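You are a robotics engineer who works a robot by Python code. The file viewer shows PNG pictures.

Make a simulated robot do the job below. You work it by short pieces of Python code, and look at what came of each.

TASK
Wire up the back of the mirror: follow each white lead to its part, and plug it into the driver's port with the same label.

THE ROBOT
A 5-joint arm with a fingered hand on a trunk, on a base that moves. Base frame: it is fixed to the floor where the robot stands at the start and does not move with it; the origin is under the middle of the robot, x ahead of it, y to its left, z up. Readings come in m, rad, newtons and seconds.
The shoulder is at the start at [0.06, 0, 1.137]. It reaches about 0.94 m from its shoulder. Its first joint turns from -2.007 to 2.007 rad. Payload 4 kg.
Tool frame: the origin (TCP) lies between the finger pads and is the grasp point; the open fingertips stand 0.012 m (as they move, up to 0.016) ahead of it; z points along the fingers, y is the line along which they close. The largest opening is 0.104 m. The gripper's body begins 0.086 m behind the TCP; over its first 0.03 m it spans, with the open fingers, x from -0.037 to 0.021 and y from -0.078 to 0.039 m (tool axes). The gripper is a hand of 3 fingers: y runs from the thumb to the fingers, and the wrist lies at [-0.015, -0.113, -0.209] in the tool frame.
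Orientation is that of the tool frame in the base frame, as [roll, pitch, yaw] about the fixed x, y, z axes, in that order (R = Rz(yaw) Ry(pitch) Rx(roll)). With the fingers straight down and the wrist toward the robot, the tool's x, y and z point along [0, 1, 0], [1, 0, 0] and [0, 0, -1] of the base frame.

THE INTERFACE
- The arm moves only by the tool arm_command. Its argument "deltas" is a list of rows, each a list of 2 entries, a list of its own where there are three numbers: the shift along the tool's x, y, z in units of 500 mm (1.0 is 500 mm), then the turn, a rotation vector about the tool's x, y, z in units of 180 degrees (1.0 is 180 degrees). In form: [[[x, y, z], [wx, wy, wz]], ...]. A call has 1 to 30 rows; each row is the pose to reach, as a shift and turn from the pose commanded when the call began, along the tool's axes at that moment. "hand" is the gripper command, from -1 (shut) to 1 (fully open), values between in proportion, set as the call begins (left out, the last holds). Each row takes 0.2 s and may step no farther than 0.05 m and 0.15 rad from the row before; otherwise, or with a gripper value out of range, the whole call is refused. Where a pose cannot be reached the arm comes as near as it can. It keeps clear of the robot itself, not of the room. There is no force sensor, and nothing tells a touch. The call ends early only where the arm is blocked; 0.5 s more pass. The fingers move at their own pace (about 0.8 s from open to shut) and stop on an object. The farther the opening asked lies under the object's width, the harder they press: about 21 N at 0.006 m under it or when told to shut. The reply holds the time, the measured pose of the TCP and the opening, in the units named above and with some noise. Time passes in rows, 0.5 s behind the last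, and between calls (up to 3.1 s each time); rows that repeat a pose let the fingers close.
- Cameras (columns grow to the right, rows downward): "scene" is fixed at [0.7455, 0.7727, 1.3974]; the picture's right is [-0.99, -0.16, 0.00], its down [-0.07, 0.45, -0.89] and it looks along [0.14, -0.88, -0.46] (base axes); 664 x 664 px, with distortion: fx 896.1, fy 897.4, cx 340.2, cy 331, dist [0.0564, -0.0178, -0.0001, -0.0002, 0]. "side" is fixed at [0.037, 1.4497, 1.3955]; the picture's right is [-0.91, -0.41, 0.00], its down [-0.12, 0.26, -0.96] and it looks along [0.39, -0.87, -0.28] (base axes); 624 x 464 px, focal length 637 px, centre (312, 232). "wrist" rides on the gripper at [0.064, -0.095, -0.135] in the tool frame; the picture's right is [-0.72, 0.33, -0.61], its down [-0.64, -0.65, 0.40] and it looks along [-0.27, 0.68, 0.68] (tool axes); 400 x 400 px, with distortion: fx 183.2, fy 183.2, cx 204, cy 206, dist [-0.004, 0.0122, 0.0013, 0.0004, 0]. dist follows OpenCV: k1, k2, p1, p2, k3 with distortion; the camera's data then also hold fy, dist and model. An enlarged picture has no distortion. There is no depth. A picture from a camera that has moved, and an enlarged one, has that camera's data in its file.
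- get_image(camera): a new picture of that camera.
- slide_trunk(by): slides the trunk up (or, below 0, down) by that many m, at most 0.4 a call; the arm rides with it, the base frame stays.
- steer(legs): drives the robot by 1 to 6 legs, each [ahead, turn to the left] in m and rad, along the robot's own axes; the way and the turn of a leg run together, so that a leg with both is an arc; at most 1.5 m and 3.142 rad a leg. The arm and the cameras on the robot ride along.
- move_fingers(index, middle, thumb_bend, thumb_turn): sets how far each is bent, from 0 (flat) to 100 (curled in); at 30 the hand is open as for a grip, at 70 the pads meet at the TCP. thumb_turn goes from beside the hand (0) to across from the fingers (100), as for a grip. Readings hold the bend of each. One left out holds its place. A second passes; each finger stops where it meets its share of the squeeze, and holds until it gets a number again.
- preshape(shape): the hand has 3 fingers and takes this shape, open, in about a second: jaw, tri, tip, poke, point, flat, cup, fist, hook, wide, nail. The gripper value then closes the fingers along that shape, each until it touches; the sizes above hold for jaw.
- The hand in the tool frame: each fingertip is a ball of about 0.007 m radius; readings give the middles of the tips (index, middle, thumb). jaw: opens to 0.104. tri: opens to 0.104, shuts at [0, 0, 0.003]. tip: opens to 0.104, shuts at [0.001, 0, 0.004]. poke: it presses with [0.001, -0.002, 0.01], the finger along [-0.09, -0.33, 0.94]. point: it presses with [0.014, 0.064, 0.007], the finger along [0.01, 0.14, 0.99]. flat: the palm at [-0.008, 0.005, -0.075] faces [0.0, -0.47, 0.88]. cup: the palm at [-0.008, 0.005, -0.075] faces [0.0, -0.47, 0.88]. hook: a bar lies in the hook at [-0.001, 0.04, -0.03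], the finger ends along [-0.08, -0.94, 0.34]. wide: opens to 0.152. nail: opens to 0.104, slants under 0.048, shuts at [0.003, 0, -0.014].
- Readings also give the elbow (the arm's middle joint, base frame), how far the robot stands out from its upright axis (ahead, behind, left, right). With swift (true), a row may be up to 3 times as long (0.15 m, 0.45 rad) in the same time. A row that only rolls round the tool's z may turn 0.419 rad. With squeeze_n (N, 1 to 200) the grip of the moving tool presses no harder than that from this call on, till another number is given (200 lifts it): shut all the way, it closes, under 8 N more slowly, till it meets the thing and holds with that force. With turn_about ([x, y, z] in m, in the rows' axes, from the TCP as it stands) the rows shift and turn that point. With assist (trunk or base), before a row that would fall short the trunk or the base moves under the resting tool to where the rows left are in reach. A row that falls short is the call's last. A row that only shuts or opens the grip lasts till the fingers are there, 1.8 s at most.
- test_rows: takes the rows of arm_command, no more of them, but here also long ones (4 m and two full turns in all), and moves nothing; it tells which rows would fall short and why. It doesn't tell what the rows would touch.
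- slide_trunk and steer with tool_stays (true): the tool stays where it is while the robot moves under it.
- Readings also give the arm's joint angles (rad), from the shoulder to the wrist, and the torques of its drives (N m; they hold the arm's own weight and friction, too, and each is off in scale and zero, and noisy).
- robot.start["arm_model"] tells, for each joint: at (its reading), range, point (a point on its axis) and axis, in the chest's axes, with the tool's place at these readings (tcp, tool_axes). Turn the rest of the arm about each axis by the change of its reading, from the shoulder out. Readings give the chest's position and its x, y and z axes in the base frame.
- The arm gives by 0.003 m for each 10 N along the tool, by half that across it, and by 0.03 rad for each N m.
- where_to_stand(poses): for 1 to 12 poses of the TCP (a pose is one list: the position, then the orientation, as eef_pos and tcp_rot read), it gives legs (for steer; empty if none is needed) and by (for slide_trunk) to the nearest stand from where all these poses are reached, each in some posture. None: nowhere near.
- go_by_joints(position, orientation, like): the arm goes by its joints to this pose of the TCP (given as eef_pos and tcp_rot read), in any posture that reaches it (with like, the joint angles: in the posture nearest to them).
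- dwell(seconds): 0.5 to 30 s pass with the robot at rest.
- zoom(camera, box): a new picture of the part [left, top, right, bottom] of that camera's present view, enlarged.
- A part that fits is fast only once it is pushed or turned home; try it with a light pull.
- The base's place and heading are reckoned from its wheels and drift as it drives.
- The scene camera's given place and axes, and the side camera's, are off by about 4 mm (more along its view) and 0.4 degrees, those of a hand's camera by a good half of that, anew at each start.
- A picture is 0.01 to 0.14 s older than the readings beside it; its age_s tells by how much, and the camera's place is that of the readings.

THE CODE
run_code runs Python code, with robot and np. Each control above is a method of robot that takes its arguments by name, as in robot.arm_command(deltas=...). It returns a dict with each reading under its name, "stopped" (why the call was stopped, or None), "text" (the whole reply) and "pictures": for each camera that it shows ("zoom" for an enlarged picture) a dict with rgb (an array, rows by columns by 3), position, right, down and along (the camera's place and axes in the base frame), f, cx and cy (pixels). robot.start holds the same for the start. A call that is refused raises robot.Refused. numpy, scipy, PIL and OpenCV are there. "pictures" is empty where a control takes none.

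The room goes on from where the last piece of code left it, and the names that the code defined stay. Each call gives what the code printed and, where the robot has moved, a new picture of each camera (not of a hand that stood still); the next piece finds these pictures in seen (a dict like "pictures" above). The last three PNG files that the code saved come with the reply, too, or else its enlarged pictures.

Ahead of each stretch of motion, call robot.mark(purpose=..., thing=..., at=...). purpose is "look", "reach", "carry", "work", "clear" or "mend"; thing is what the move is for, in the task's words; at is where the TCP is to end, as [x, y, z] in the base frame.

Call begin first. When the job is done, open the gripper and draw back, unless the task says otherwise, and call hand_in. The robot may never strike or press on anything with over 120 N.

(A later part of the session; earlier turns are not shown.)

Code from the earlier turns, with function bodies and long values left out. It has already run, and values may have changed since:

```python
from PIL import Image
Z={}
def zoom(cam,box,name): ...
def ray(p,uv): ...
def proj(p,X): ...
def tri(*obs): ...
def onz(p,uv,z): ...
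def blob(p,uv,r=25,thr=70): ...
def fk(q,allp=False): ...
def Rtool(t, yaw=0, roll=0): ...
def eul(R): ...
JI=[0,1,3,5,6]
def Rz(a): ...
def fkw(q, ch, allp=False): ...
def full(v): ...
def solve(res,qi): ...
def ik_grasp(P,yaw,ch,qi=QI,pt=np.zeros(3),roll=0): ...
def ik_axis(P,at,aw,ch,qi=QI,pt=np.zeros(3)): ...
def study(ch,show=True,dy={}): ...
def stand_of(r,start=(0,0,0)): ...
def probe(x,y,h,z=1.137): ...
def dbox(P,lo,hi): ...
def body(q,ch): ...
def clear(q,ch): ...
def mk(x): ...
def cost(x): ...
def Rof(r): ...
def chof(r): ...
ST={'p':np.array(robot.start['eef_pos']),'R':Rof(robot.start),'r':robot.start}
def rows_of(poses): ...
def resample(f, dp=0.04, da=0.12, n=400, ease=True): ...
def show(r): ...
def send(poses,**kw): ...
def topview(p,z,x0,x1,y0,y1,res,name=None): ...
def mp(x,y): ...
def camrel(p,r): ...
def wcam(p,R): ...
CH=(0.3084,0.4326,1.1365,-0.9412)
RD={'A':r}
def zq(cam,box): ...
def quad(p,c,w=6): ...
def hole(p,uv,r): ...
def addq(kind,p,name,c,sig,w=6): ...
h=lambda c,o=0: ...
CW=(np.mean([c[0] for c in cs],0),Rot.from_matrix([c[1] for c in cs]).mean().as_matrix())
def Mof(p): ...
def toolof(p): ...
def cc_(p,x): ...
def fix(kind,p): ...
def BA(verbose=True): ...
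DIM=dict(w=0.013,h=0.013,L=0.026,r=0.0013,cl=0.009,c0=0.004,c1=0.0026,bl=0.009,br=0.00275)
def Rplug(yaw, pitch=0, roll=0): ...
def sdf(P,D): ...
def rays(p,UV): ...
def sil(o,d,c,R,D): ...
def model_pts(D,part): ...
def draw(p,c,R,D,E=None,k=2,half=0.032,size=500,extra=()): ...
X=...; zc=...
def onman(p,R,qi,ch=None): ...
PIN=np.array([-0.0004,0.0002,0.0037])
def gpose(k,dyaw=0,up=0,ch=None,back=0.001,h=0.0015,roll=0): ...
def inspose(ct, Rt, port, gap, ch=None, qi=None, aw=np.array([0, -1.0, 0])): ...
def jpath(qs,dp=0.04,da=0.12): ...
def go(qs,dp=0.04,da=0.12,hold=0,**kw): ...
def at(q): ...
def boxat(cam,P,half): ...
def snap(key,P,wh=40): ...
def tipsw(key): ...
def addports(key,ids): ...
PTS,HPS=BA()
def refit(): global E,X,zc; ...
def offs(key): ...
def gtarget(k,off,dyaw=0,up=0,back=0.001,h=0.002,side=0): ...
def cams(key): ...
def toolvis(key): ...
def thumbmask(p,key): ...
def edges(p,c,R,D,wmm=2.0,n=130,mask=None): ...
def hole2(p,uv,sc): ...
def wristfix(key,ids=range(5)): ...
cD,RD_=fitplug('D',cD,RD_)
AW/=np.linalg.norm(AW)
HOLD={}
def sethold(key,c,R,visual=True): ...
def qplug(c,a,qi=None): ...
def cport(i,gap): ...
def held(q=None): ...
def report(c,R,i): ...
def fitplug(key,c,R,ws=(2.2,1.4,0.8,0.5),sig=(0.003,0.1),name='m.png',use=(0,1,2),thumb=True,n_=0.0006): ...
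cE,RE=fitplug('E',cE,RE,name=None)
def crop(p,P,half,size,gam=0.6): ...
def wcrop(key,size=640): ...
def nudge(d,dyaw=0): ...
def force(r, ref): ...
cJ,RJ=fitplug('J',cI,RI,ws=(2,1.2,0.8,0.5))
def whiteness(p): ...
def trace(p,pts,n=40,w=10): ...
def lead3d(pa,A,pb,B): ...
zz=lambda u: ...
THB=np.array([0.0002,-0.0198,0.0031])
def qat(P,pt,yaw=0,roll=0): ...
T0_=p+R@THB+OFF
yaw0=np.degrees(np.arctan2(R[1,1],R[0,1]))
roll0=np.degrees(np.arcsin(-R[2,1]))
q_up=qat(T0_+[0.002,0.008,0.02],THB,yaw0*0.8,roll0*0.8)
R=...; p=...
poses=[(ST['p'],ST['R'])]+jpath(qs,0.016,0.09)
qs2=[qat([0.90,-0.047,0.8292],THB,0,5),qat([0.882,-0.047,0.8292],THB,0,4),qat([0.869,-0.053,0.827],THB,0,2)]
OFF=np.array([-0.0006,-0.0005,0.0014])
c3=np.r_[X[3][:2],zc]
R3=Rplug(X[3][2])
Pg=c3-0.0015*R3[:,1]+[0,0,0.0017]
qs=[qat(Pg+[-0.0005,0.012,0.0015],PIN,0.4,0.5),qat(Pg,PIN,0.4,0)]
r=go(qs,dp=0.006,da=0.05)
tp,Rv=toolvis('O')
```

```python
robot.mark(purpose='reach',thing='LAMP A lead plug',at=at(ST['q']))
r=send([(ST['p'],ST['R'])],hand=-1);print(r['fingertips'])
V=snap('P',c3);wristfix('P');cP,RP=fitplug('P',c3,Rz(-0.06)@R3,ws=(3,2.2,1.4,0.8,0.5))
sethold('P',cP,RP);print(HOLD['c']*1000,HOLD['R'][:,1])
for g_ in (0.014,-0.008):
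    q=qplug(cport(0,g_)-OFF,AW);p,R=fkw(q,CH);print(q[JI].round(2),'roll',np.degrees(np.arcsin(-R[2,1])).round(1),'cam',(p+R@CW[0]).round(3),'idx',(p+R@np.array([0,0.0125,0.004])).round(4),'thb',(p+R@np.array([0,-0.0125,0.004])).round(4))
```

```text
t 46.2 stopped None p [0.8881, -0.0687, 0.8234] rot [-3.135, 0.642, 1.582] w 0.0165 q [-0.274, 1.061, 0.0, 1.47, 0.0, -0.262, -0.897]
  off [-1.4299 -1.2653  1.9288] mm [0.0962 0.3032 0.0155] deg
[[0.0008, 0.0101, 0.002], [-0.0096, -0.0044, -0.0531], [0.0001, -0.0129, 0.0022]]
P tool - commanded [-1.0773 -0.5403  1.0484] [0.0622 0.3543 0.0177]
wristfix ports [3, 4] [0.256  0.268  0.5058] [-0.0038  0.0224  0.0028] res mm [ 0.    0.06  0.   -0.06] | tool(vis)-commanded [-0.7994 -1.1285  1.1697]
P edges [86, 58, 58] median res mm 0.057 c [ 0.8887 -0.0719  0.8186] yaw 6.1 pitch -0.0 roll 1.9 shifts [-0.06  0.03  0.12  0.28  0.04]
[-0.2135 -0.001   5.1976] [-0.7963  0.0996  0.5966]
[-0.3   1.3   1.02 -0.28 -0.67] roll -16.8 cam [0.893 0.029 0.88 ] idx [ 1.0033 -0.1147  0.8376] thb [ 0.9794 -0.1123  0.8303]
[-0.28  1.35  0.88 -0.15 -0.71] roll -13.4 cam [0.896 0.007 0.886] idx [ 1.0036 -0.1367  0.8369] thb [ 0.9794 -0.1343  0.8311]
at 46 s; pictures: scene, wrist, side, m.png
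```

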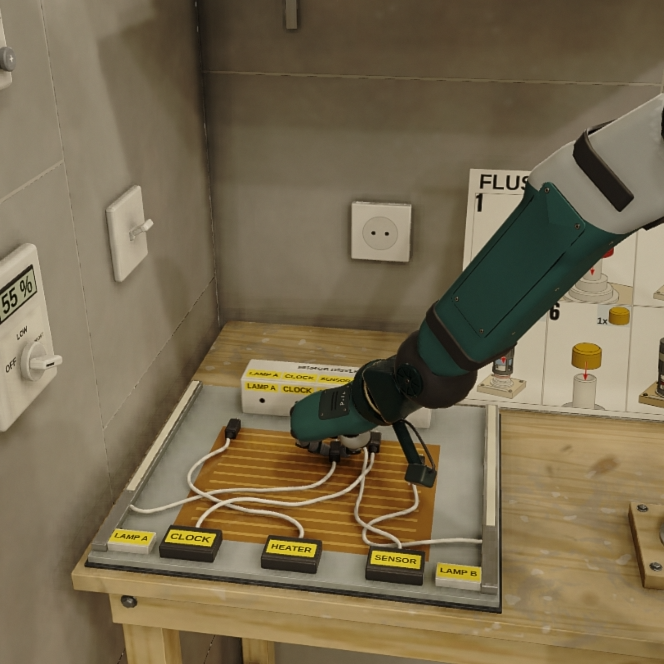

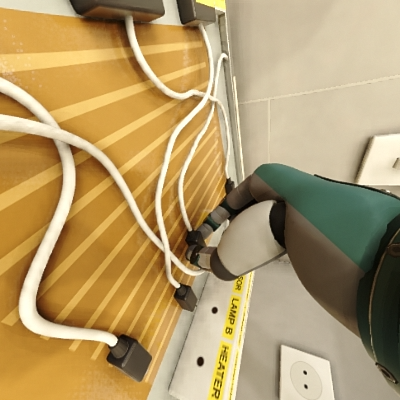

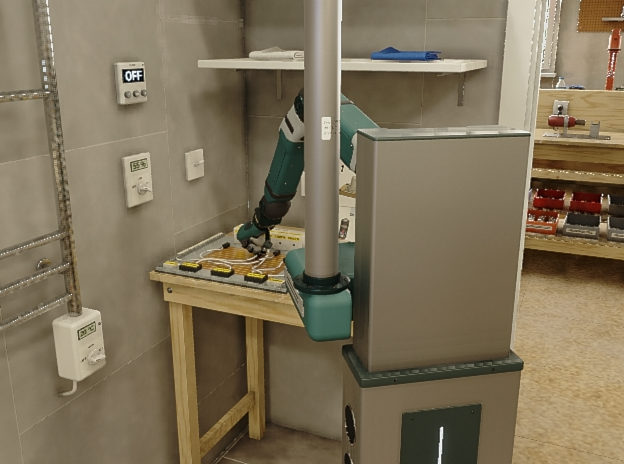

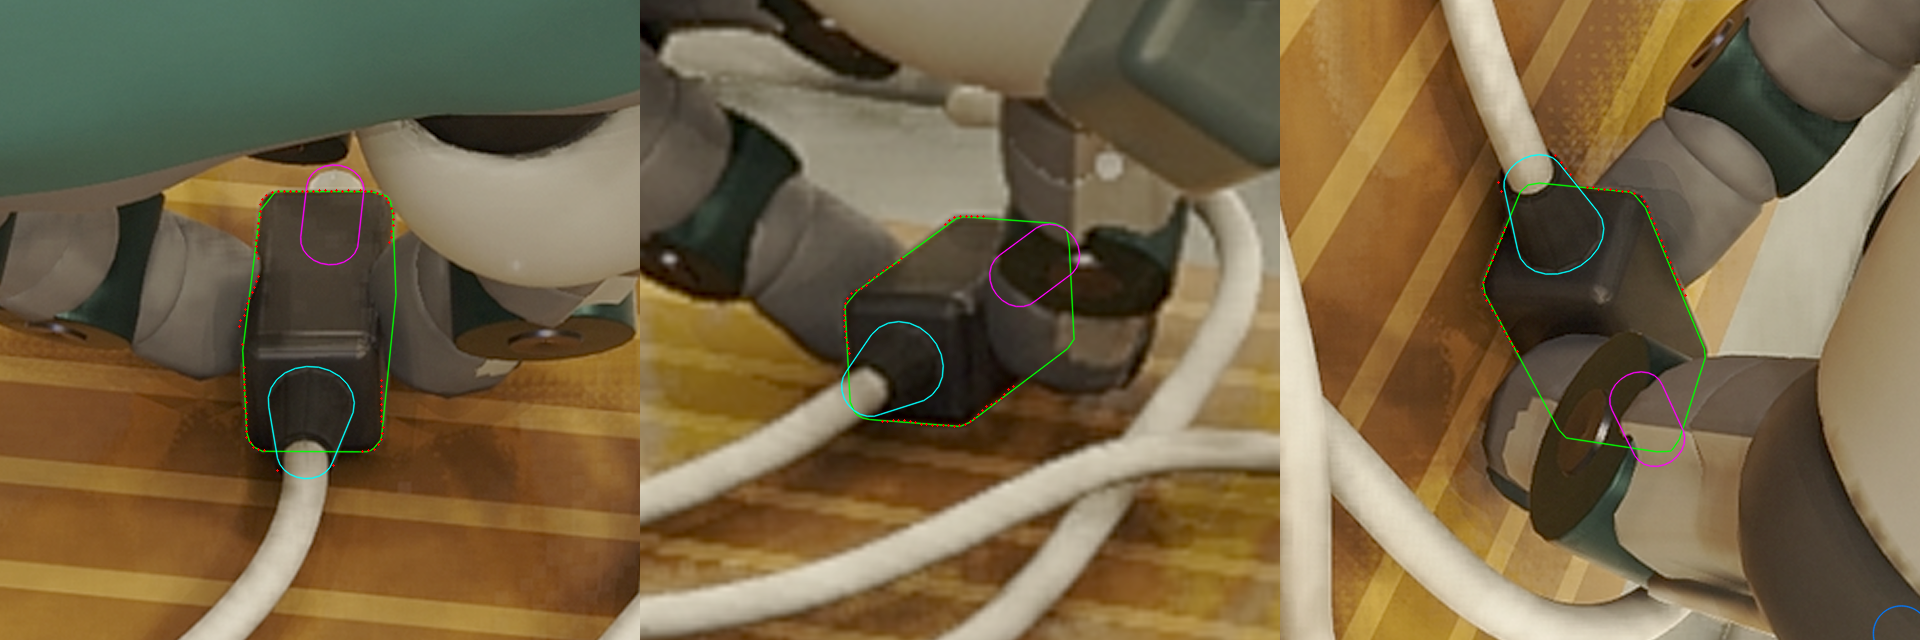

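```python
OFF=np.array([-0.0007,-0.001,0.0015])
a0=RP[:,1]
def qp(c,a=AW): return qplug(np.array(c)-OFF,a)
qs=[qp([0.898,-0.0705,0.8225],a0),qp([0.925,-0.074,0.825],0.75*a0+0.25*AW),qp([0.962,-0.090,0.833],0.35*a0+0.65*AW),qp([0.986,-0.106,0.835]),qp(cport(0,0.0132))]
for q in qs:
    p,R=fkw(q,CH);print(q[JI].round(2),'roll',np.degrees(np.arcsin(-R[2,1])).round(1),'cam',(p+R@CW[0]).round(3),'thb z',(p+R@np.array([0,-0.0125,0.004])+OFF)[2].round(4))
robot.mark(purpose='carry',thing='LAMP A lead plug',at=at(qs[-1]))
r=go(qs,dp=0.012,da=0.06);print(r['fingertips'])
c,R=held();V=snap('Q',c);wristfix('Q');cQ,RQ=fitplug('Q',c+OFF,R,ws=(3,2.2,1.4,0.8,0.5));report(cQ,RQ,0)
```

```text
[-0.28  1.07  1.44 -0.26 -0.88] roll -0.7 cam [0.803 0.065 0.893] thb z 0.8232
[-0.3   1.12  1.37 -0.29 -0.81] roll -5.2 cam [0.828 0.063 0.889] thb z 0.8247
[-0.31  1.19  1.22 -0.31 -0.73] roll -11.8 cam [0.863 0.051 0.887] thb z 0.8313
[-0.31  1.27  1.1  -0.34 -0.65] roll -17.8 cam [0.887 0.038 0.879] thb z 0.832
[-0.3   1.3   1.02 -0.28 -0.67] roll -16.7 cam [0.893 0.029 0.88 ] thb z 0.8318
t 48.9 stopped None p [0.9891, -0.1124, 0.8392] rot [2.792, 0.583, 1.271] w 0.0143 q [-0.298, 1.292, 0.0, 1.033, 0.0, -0.281, -0.665]
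  off [-1.6541 -0.9742  2.2172] mm [ 0.0598  0.1109 -0.0727] deg
[[0.0008, 0.0087, 0.0038], [-0.0086, -0.0017, -0.0588], [0.0001, -0.0129, 0.0022]]
Q tool - commanded [-1.4354 -0.097   1.2375] [ 0.1784  0.1962 -0.146 ]
wristfix ports [1] [ 0.2851 -1.0452  0.5489] [ 0.0683  0.015  -0.007 ] res mm [ 0.01 -0.02] | tool(vis)-commanded [-0.1206  0.2893  1.6385]
Q edges [76, 55, 59] median res mm 0.07 c [ 0.9916 -0.1164  0.8324] yaw -0.3 pitch 0.0 roll -13.8 shifts [-0.17 -0.03  0.27  0.56  0.21]
tip from port: x 0.43  out 3.65  z -2.09 mm; nose gap 12.45 mm; yaw err -0.6 pitch 0.0
at 49 s; pictures: scene, wrist, side, m.png
```

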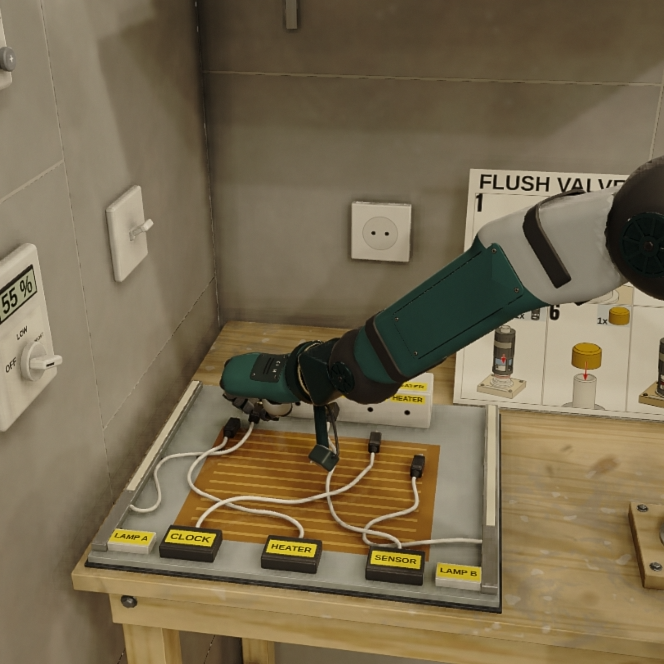

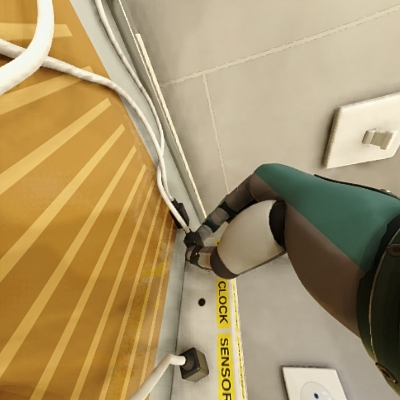

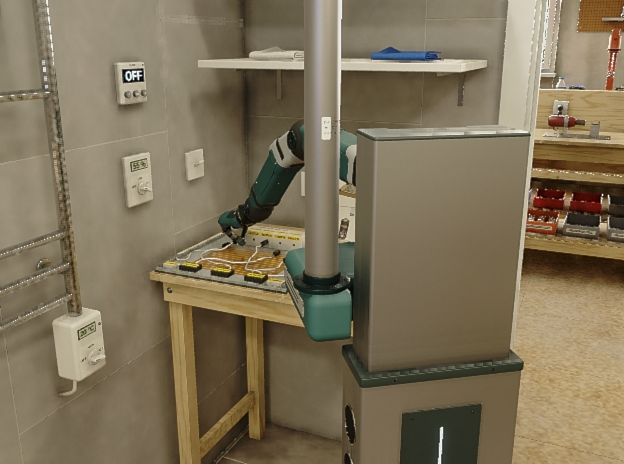

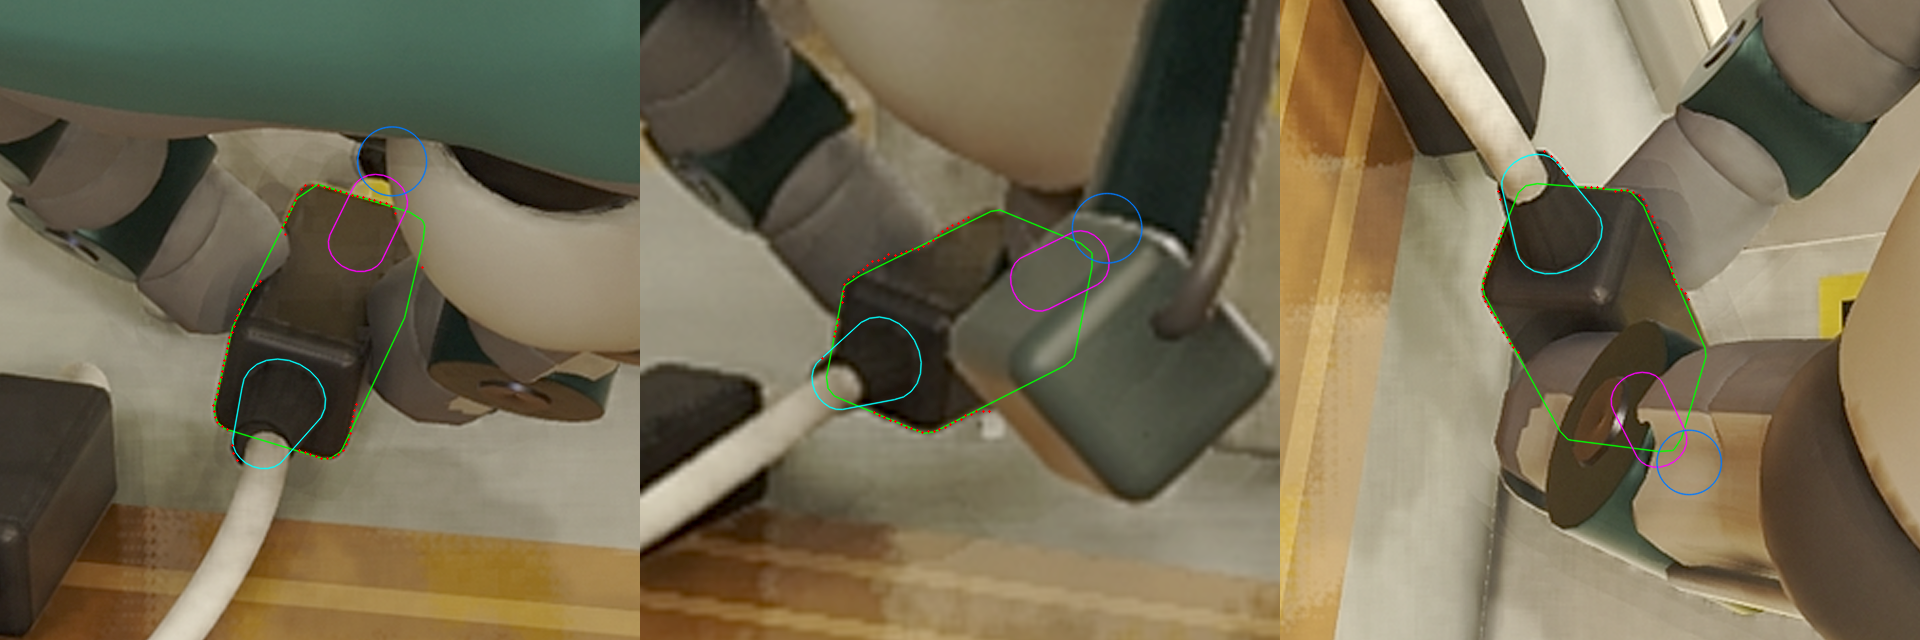

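```python
def inhand(key,c,R):
    tp,Rv=toolvis(key);f=np.array(RD[key]['fingertips']);m=tp+Rv@((f[0]+f[2])/2)
    print(key,'plug in tool',(Rv.T@(c-tp)*1000).round(1),'pinch from plug centre (across, fwd, up)',((m-c)@R*1000).round(1))
V=snap('Q2',cQ);wristfix('Q2');cQ,RQ=fitplug('Q2',cQ,RQ,ws=(1.2,0.8,0.5),name=None);report(cQ,RQ,0)
for a in (('D',cD,RD_),('E',cE,RE),('J',cJ,RJ),('P',cP,RP),('Q2',cQ,RQ)): inhand(*a)
im=np.hstack([wcrop('P'),wcrop('Q'),wcrop('Q2')])
for x in range(0,1920,80): im[:,x,:]=im[:,x,:]//2+np.array([0,60,120],np.uint8)
for y in range(0,640,80): im[y,:,:]=im[y,:,:]//2+np.array([0,60,120],np.uint8)
Image.fromarray(im).save('m.png')
```

```text
Q2 tool - commanded [-1.4354 -0.097   1.2375] [ 0.1784  0.1962 -0.146 ]
wristfix ports [1] [ 0.2858 -1.0455  0.5491] [ 0.0683  0.015  -0.007 ] res mm [ 0.01 -0.02] | tool(vis)-commanded [-0.1201  0.2893  1.6392]
Q2 edges [75, 52, 59] median res mm 0.074 c [ 0.9916 -0.1166  0.8323] yaw -0.3 pitch 0.0 roll -13.8 shifts [-0.15 -0.04  0.22  0.62  0.21]
tip from port: x 0.51  out 3.51  z -2.18 mm; nose gap 12.31 mm; yaw err -0.5 pitch 0.0
D plug in tool [ 1.1 -0.2  6.3] pinch from plug centre (across, fwd, up) [ 1.4 -0.5  2.2]
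E plug in tool [0.9 0.6 6.1] pinch from plug centre (across, fwd, up) [ 1.3 -0.5  2.4]
J plug in tool [2.8 1.4 4.5] pinch from plug centre (across, fwd, up) [1.  0.8 2.3]
P plug in tool [-0.2 -0.   5.2] pinch from plug centre (across, fwd, up) [ 1.2 -2.5  2. ]
Q2 plug in tool [-0.6 -0.3  8.4] pinch from plug centre (across, fwd, up) [ 1.6 -4.2  3.6]
at 49 s; pictures: m.png
```

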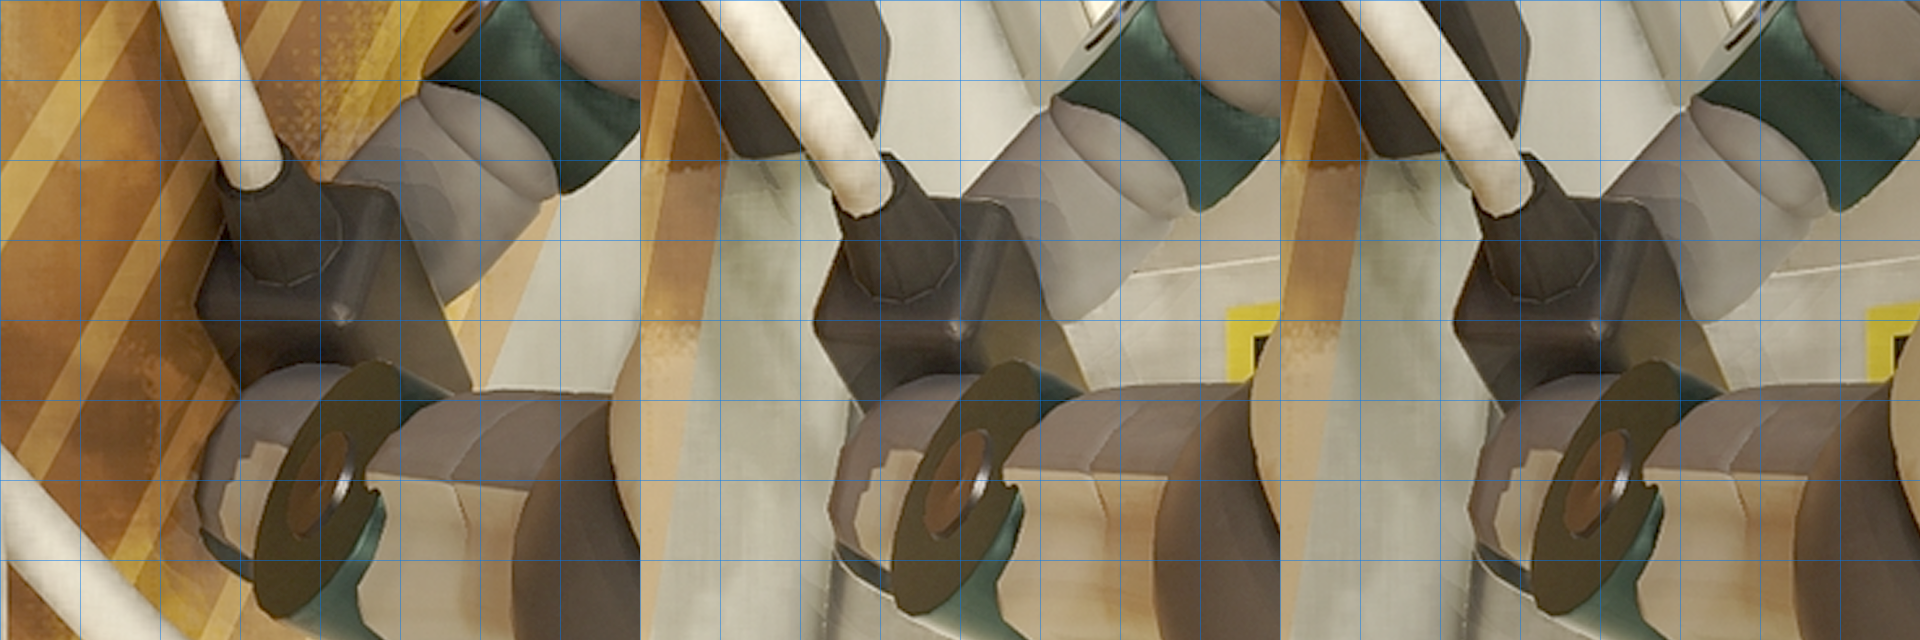

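```python
SEAT=np.array([-0.0003,0,0.0003])   # where the seated SENSOR plug lay relative to its port's measured centre
sethold('Q2',cQ,RQ,visual=False)
a=RQ[:,1]
qs=[qplug(cport(0,0.0112)+SEAT,AW),qplug(cport(0,0.0096)+SEAT,AW)]
robot.mark(purpose='carry',thing='LAMP A lead plug',at=at(qs[-1]))
r=go(qs,dp=0.002,da=0.03)
c,R=held();V=snap('R',c);wristfix('R');cR,RR=fitplug('R',c,R);report(cR,RR,0);print(r['joint torques'],r['fingertips'])
```

```text
t 49.8 stopped None p [0.9894, -0.114, 0.8412] rot [2.833, 0.592, 1.305] w 0.0143 q [-0.297, 1.288, 0.0, 1.014, 0.0, -0.23, -0.689]
  off [-0.4823  0.1434  1.6836] mm [0.0661 0.0925 0.0754] deg
R tool - commanded [-1.7748 -0.6883  1.211 ] [ 0.1234  0.1697 -0.1178]
wristfix ports [1] [ 0.1061 -1.4507  0.7455] [0.0934 0.0069 0.0001] res mm [ 0.   -0.03] | tool(vis)-commanded [ 0.0259 -0.0447  1.3787]
R edges [74, 57, 61] median res mm 0.066 c [ 0.9911 -0.119   0.8348] yaw -0.0 pitch 0.9 roll -11.7 shifts [-0.21  0.17  0.24 -0.05  0.25]
tip from port: x 0.03  out 1.05  z 0.60 mm; nose gap 9.85 mm; yaw err -0.3 pitch 0.9
[0.97, -22.02, -0.02, -7.65, 0.07, -0.88, -0.05] [[0.0008, 0.0087, 0.0038], [-0.0086, -0.0017, -0.0588], [0.0001, -0.0129, 0.0022]]
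at 51 s; pictures: scene, wrist, side, m.png
```

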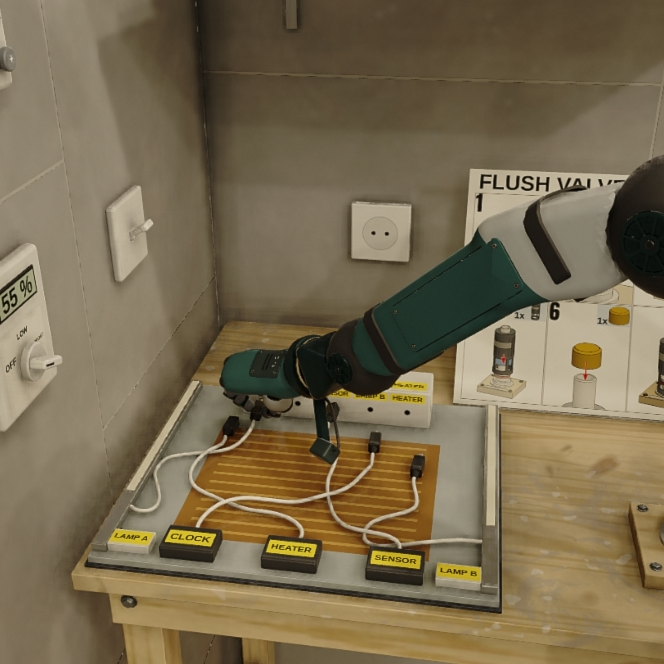

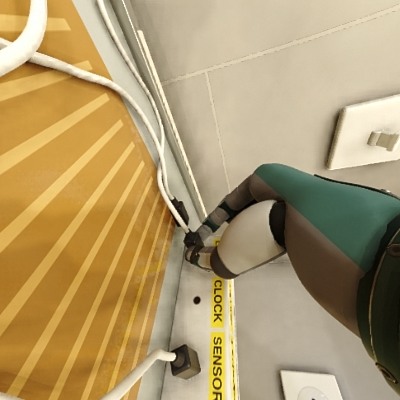

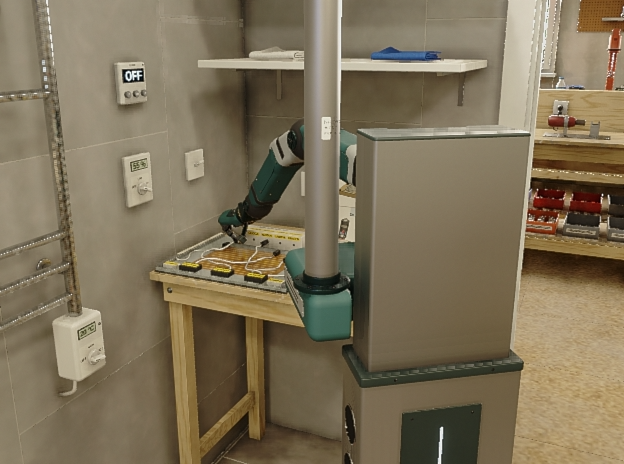

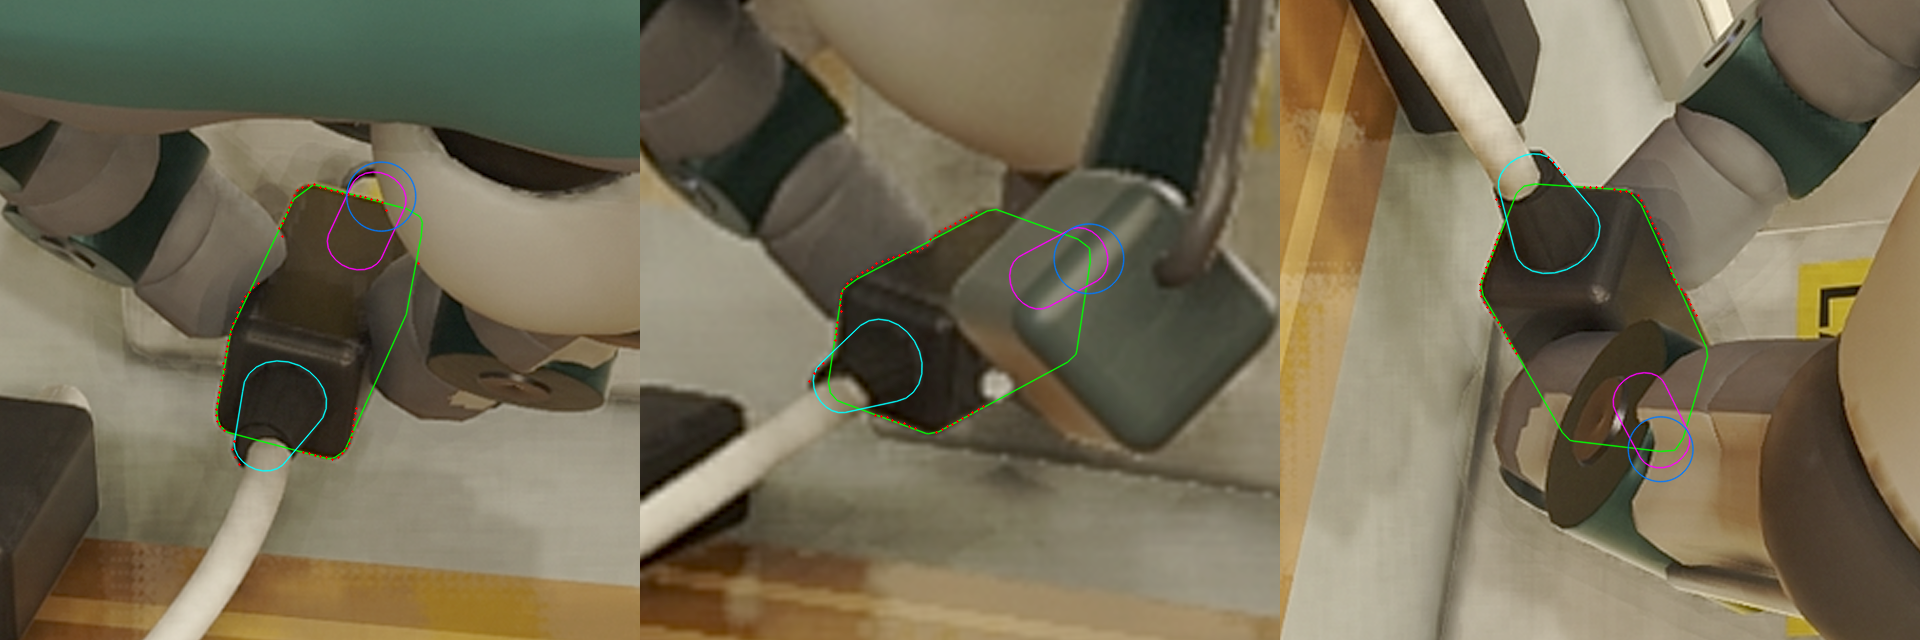

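```python
def push(i,g0,g1,xff=-0.003,zff=0.0,on=0.0068,span=0.0065):
    gs=np.linspace(g0,g1,max(2,int(np.ceil((g0-g1)/0.002))+1))[1:];qs=[];q=ST['q']
    for g_ in gs:
        f=np.clip((on-g_)/span,0,1);q=qplug(cport(i,g_)+SEAT+f*np.array([xff,0,zff]),AW,q);qs.append(q)
    poses=[fkw(q,CH) for q in qs];assert 'every row' in robot.test_rows(deltas=rows_of(poses))['text']
    robot.mark(purpose='work',thing=LEAD+' lead plug into the '+LEAD+' port',at=at(qs[-1]))
    r=send(poses);ST['q']=qs[-1];return r
LEAD='LAMP A'
r=push(0,0.0096,-0.002,xff=-0.0026);print(force(r,RD['R']),r['fingertips'])
V=snap('S',cport(0,0.003));wristfix('S');cS,RS=fitplug('S',cport(0,0.004),held()[1],ws=(3.5,2.5,1.5,0.8,0.5));report(cS,RS,0);inhand('S',cS,RS)
```

```text
t 53.9 stopped None p [0.9881, -0.1211, 0.8429] rot [2.88, 0.6, 1.333] w 0.0119 q [-0.288, 1.306, 0.0, 0.956, 0.0, -0.159, -0.712]
  off [0.607  4.6426 3.3609] mm [0.1898 0.3613 0.1633] deg
(np.float64(8.8), array([-1.57, -0.75, -0.46, -0.28])) [[0.0019, 0.0085, 0.0035], [-0.0086, -0.0017, -0.0588], [0.0014, -0.0116, 0.0021]]
S tool - commanded [0.3115 4.6647 1.3435] [0.1346 0.3924 0.0862]
wristfix ports [1] [ 1.1698 -0.7565  0.4472] [ 0.0487  0.0599 -0.0261] res mm [ 0.03 -0.02] | tool(vis)-commanded [1.4302 4.6501 2.6387]
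S edges [75, 57, 59] median res mm 0.066 c [ 0.9901 -0.1245  0.835 ] yaw 2.3 pitch -1.9 roll -9.5 shifts [-0.11  0.02  0.08  0.45  0.08]
tip from port: x -0.03  out -4.38  z -0.27 mm; nose gap 4.42 mm; yaw err 2.1 pitch -1.9
S plug in tool [ 1.5 -0.1  7.9] pinch from plug centre (across, fwd, up) [ 1.3 -3.4  3.8]
at 54 s; pictures: scene, wrist, side, m.png
```

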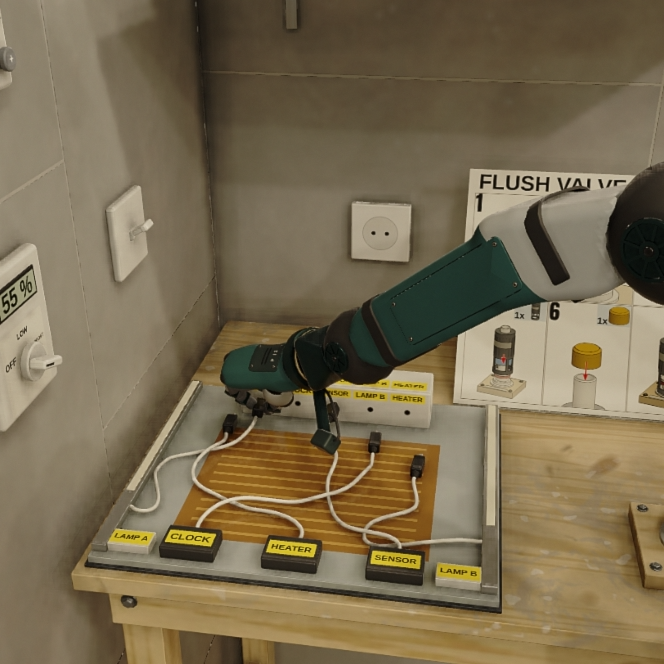

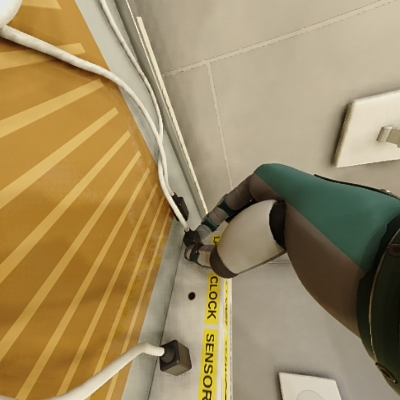

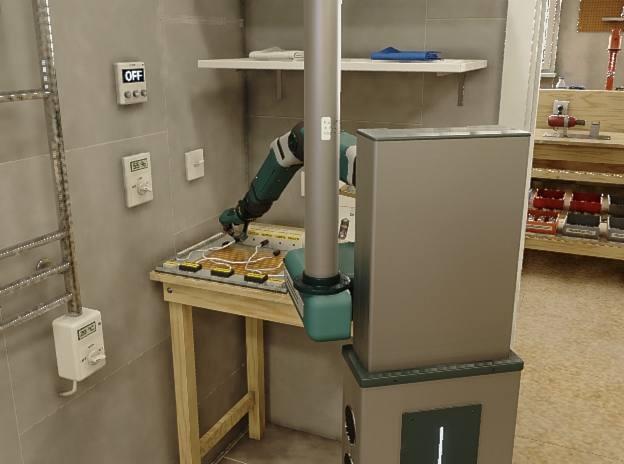

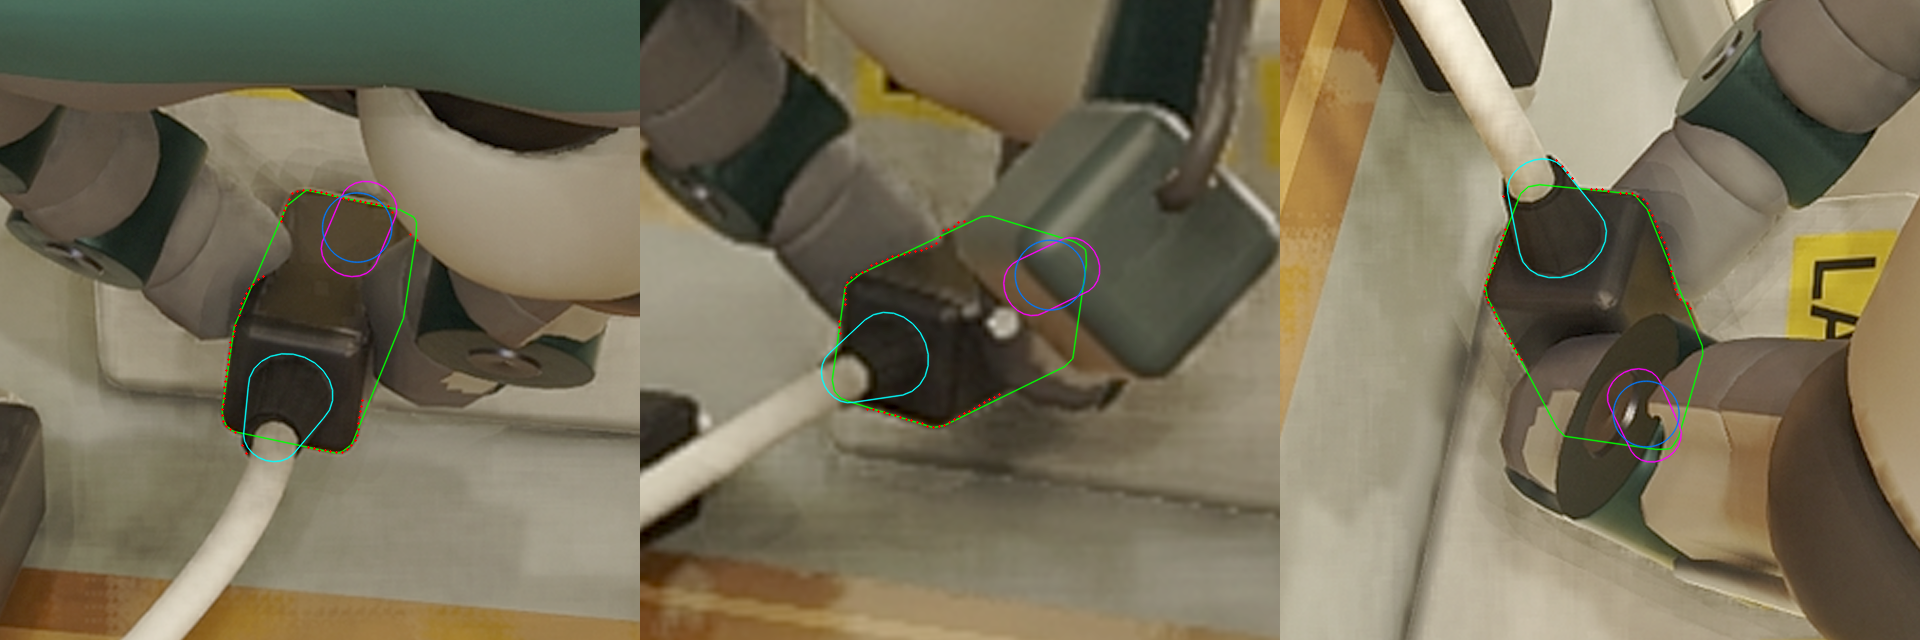

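```python
r=push(0,-0.002,-0.0095,xff=-0.0026,zff=-0.0006);print(force(r,RD['R']),r['fingertips'])
V=snap('T',cport(0,0.0));wristfix('T');cT,RT=fitplug('T',cport(0,0.0005),RS,ws=(3.5,2.5,1.5,0.8,0.5));report(cT,RT,0);inhand('T',cT,RT)
```

```text
t 55.1 stopped None p [0.9888, -0.1284, 0.8403] rot [2.889, 0.606, 1.338] w 0.0117 q [-0.283, 1.321, 0.0, 0.918, 0.0, -0.129, -0.723]
  off [1.192  4.8422 1.3515] mm [-0.0393 -0.1776  0.1562] deg
(np.float64(17.7), array([-1.43, -2.08, -0.8 , -0.52])) [[0.0029, 0.0084, 0.0025], [-0.0086, -0.0017, -0.0588], [0.0021, -0.012, 0.0017]]
T tool - commanded [0.9596 6.6155 2.806 ] [ 0.1689 -0.0028  0.0992]
wristfix ports [1] [ 0.1573 -0.5828  0.2912] [ 0.0353  0.0088 -0.0015] res mm [ 0.   -0.01] | tool(vis)-commanded [1.6885 6.8461 2.9684]
T edges [76, 56, 64] median res mm 0.08 c [ 0.9908 -0.129   0.8346] yaw 1.0 pitch -0.4 roll -10.0 shifts [-0.09 -0.04  0.19  0.64  0.07]
tip from port: x 0.17  out -8.86  z -0.11 mm; nose gap -0.06 mm; yaw err 0.8 pitch -0.4
T plug in tool [2.4 0.2 7.6] pinch from plug centre (across, fwd, up) [ 1.8 -3.6  4.3]
at 55 s; pictures: scene, wrist, side, m.png
```

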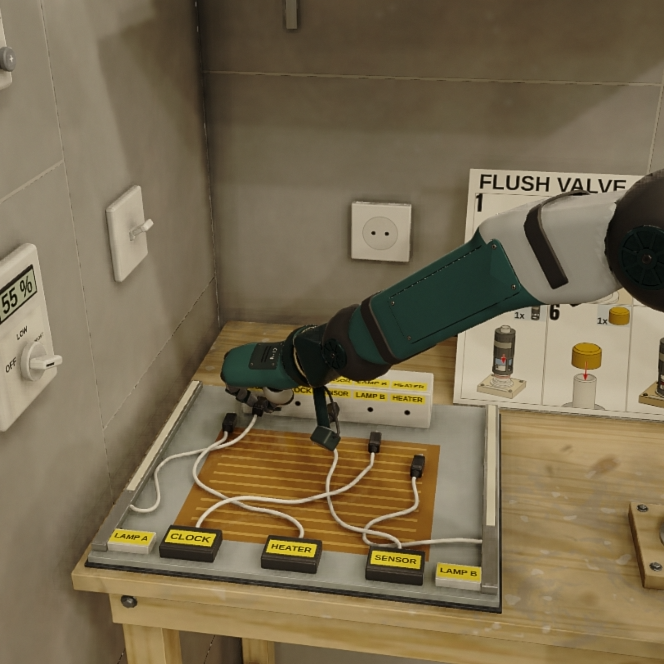

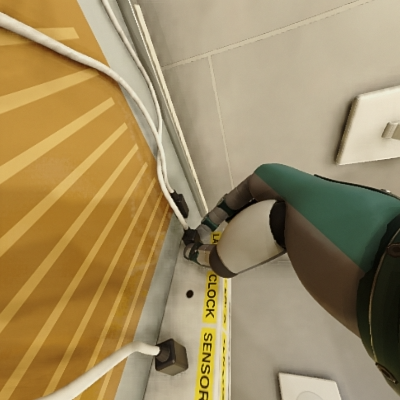

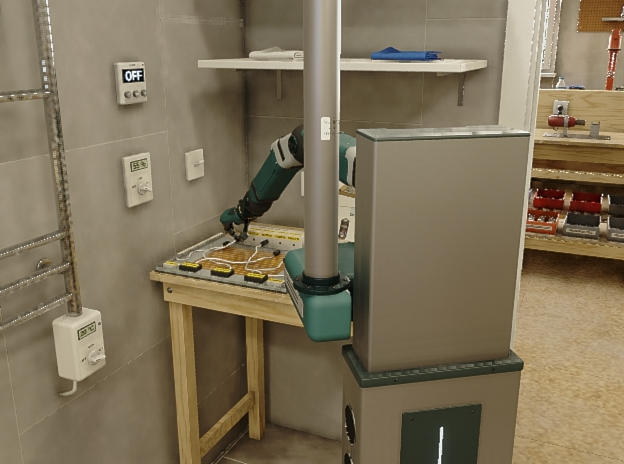

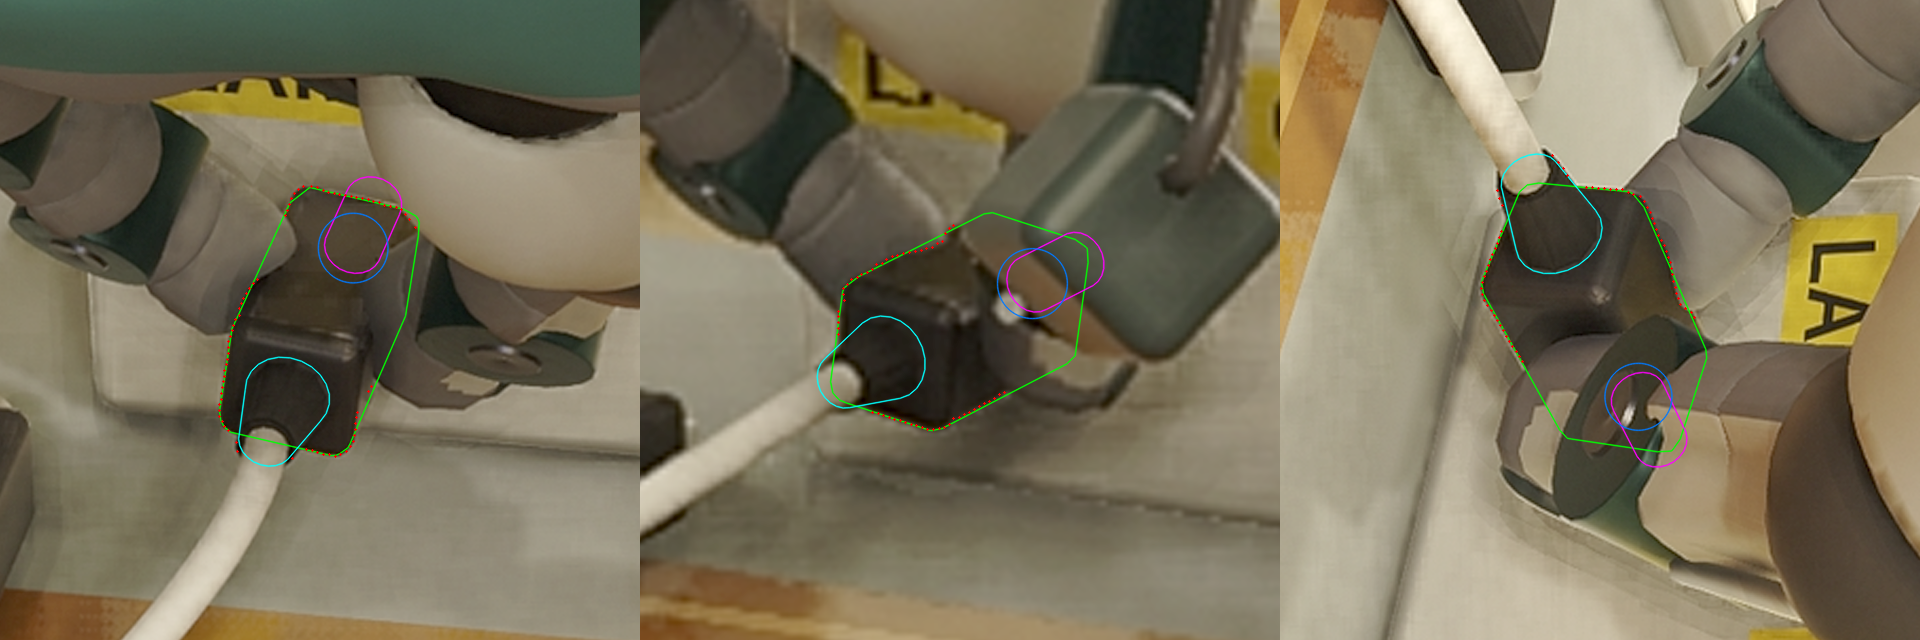

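```python
def pull(i,g=0.0022):
    c,R=held();tgt=cport(i,g)+SEAT+[0.0003,0,0]
    q=qplug(tgt,R[:,1])
    # keep the hand's turn as it is, so that the seated plug is not levered
    robot.mark(purpose='work',thing=LEAD+' lead plug (light pull to check)',at=at(q))
    return go([q],dp=0.004,da=0.03)
r=pull(0);print(force(r,RD['R']),r['fingertips'])
V=snap('U',cport(0,0.0));wristfix('U');cU,RU=fitplug('U',cT,RT,ws=(2,1.2,0.8,0.5));report(cU,RU,0)
Z['Uall']=zq('scene',[110,395,440,570]);Image.fromarray(Z['Uall']['rgb'][120:540]).resize((1328,840),Image.BICUBIC).save('m2.png')
```

```text
t 56.6 stopped None p [0.989, -0.1236, 0.8405] rot [2.861, 0.594, 1.318] w 0.0112 q [-0.29, 1.311, 0.0, 0.956, 0.0, -0.176, -0.703]
  off [-1.3003 -2.057   0.9707] mm [ 0.301   0.328  -0.0797] deg
(np.float64(-6.7), array([-0.11,  0.53,  0.39,  0.22])) [[0.0009, 0.0096, 0.0034], [-0.0086, -0.0017, -0.0588], [-0.0008, -0.0116, 0.002]]
U tool - commanded [-1.9346 -1.191  -0.6533] [ 0.2441  0.3178 -0.1228]
wristfix ports [1] [ 1.7569 -0.8743  0.5282] [ 0.0559  0.0881 -0.04  ] res mm [ 0.04 -0.02] | tool(vis)-commanded [-0.6203 -1.3381  1.3162]
U edges [70, 55, 62] median res mm 0.072 c [ 0.9909 -0.1289  0.8344] yaw 0.2 pitch 0.3 roll -9.5 shifts [-0.11 -0.02  0.16  0.66  0.06]
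tip from port: x -0.07  out -8.85  z -0.06 mm; nose gap -0.05 mm; yaw err -0.1 pitch 0.3
at 57 s; pictures: scene, wrist, side, m.png, m2.png
```

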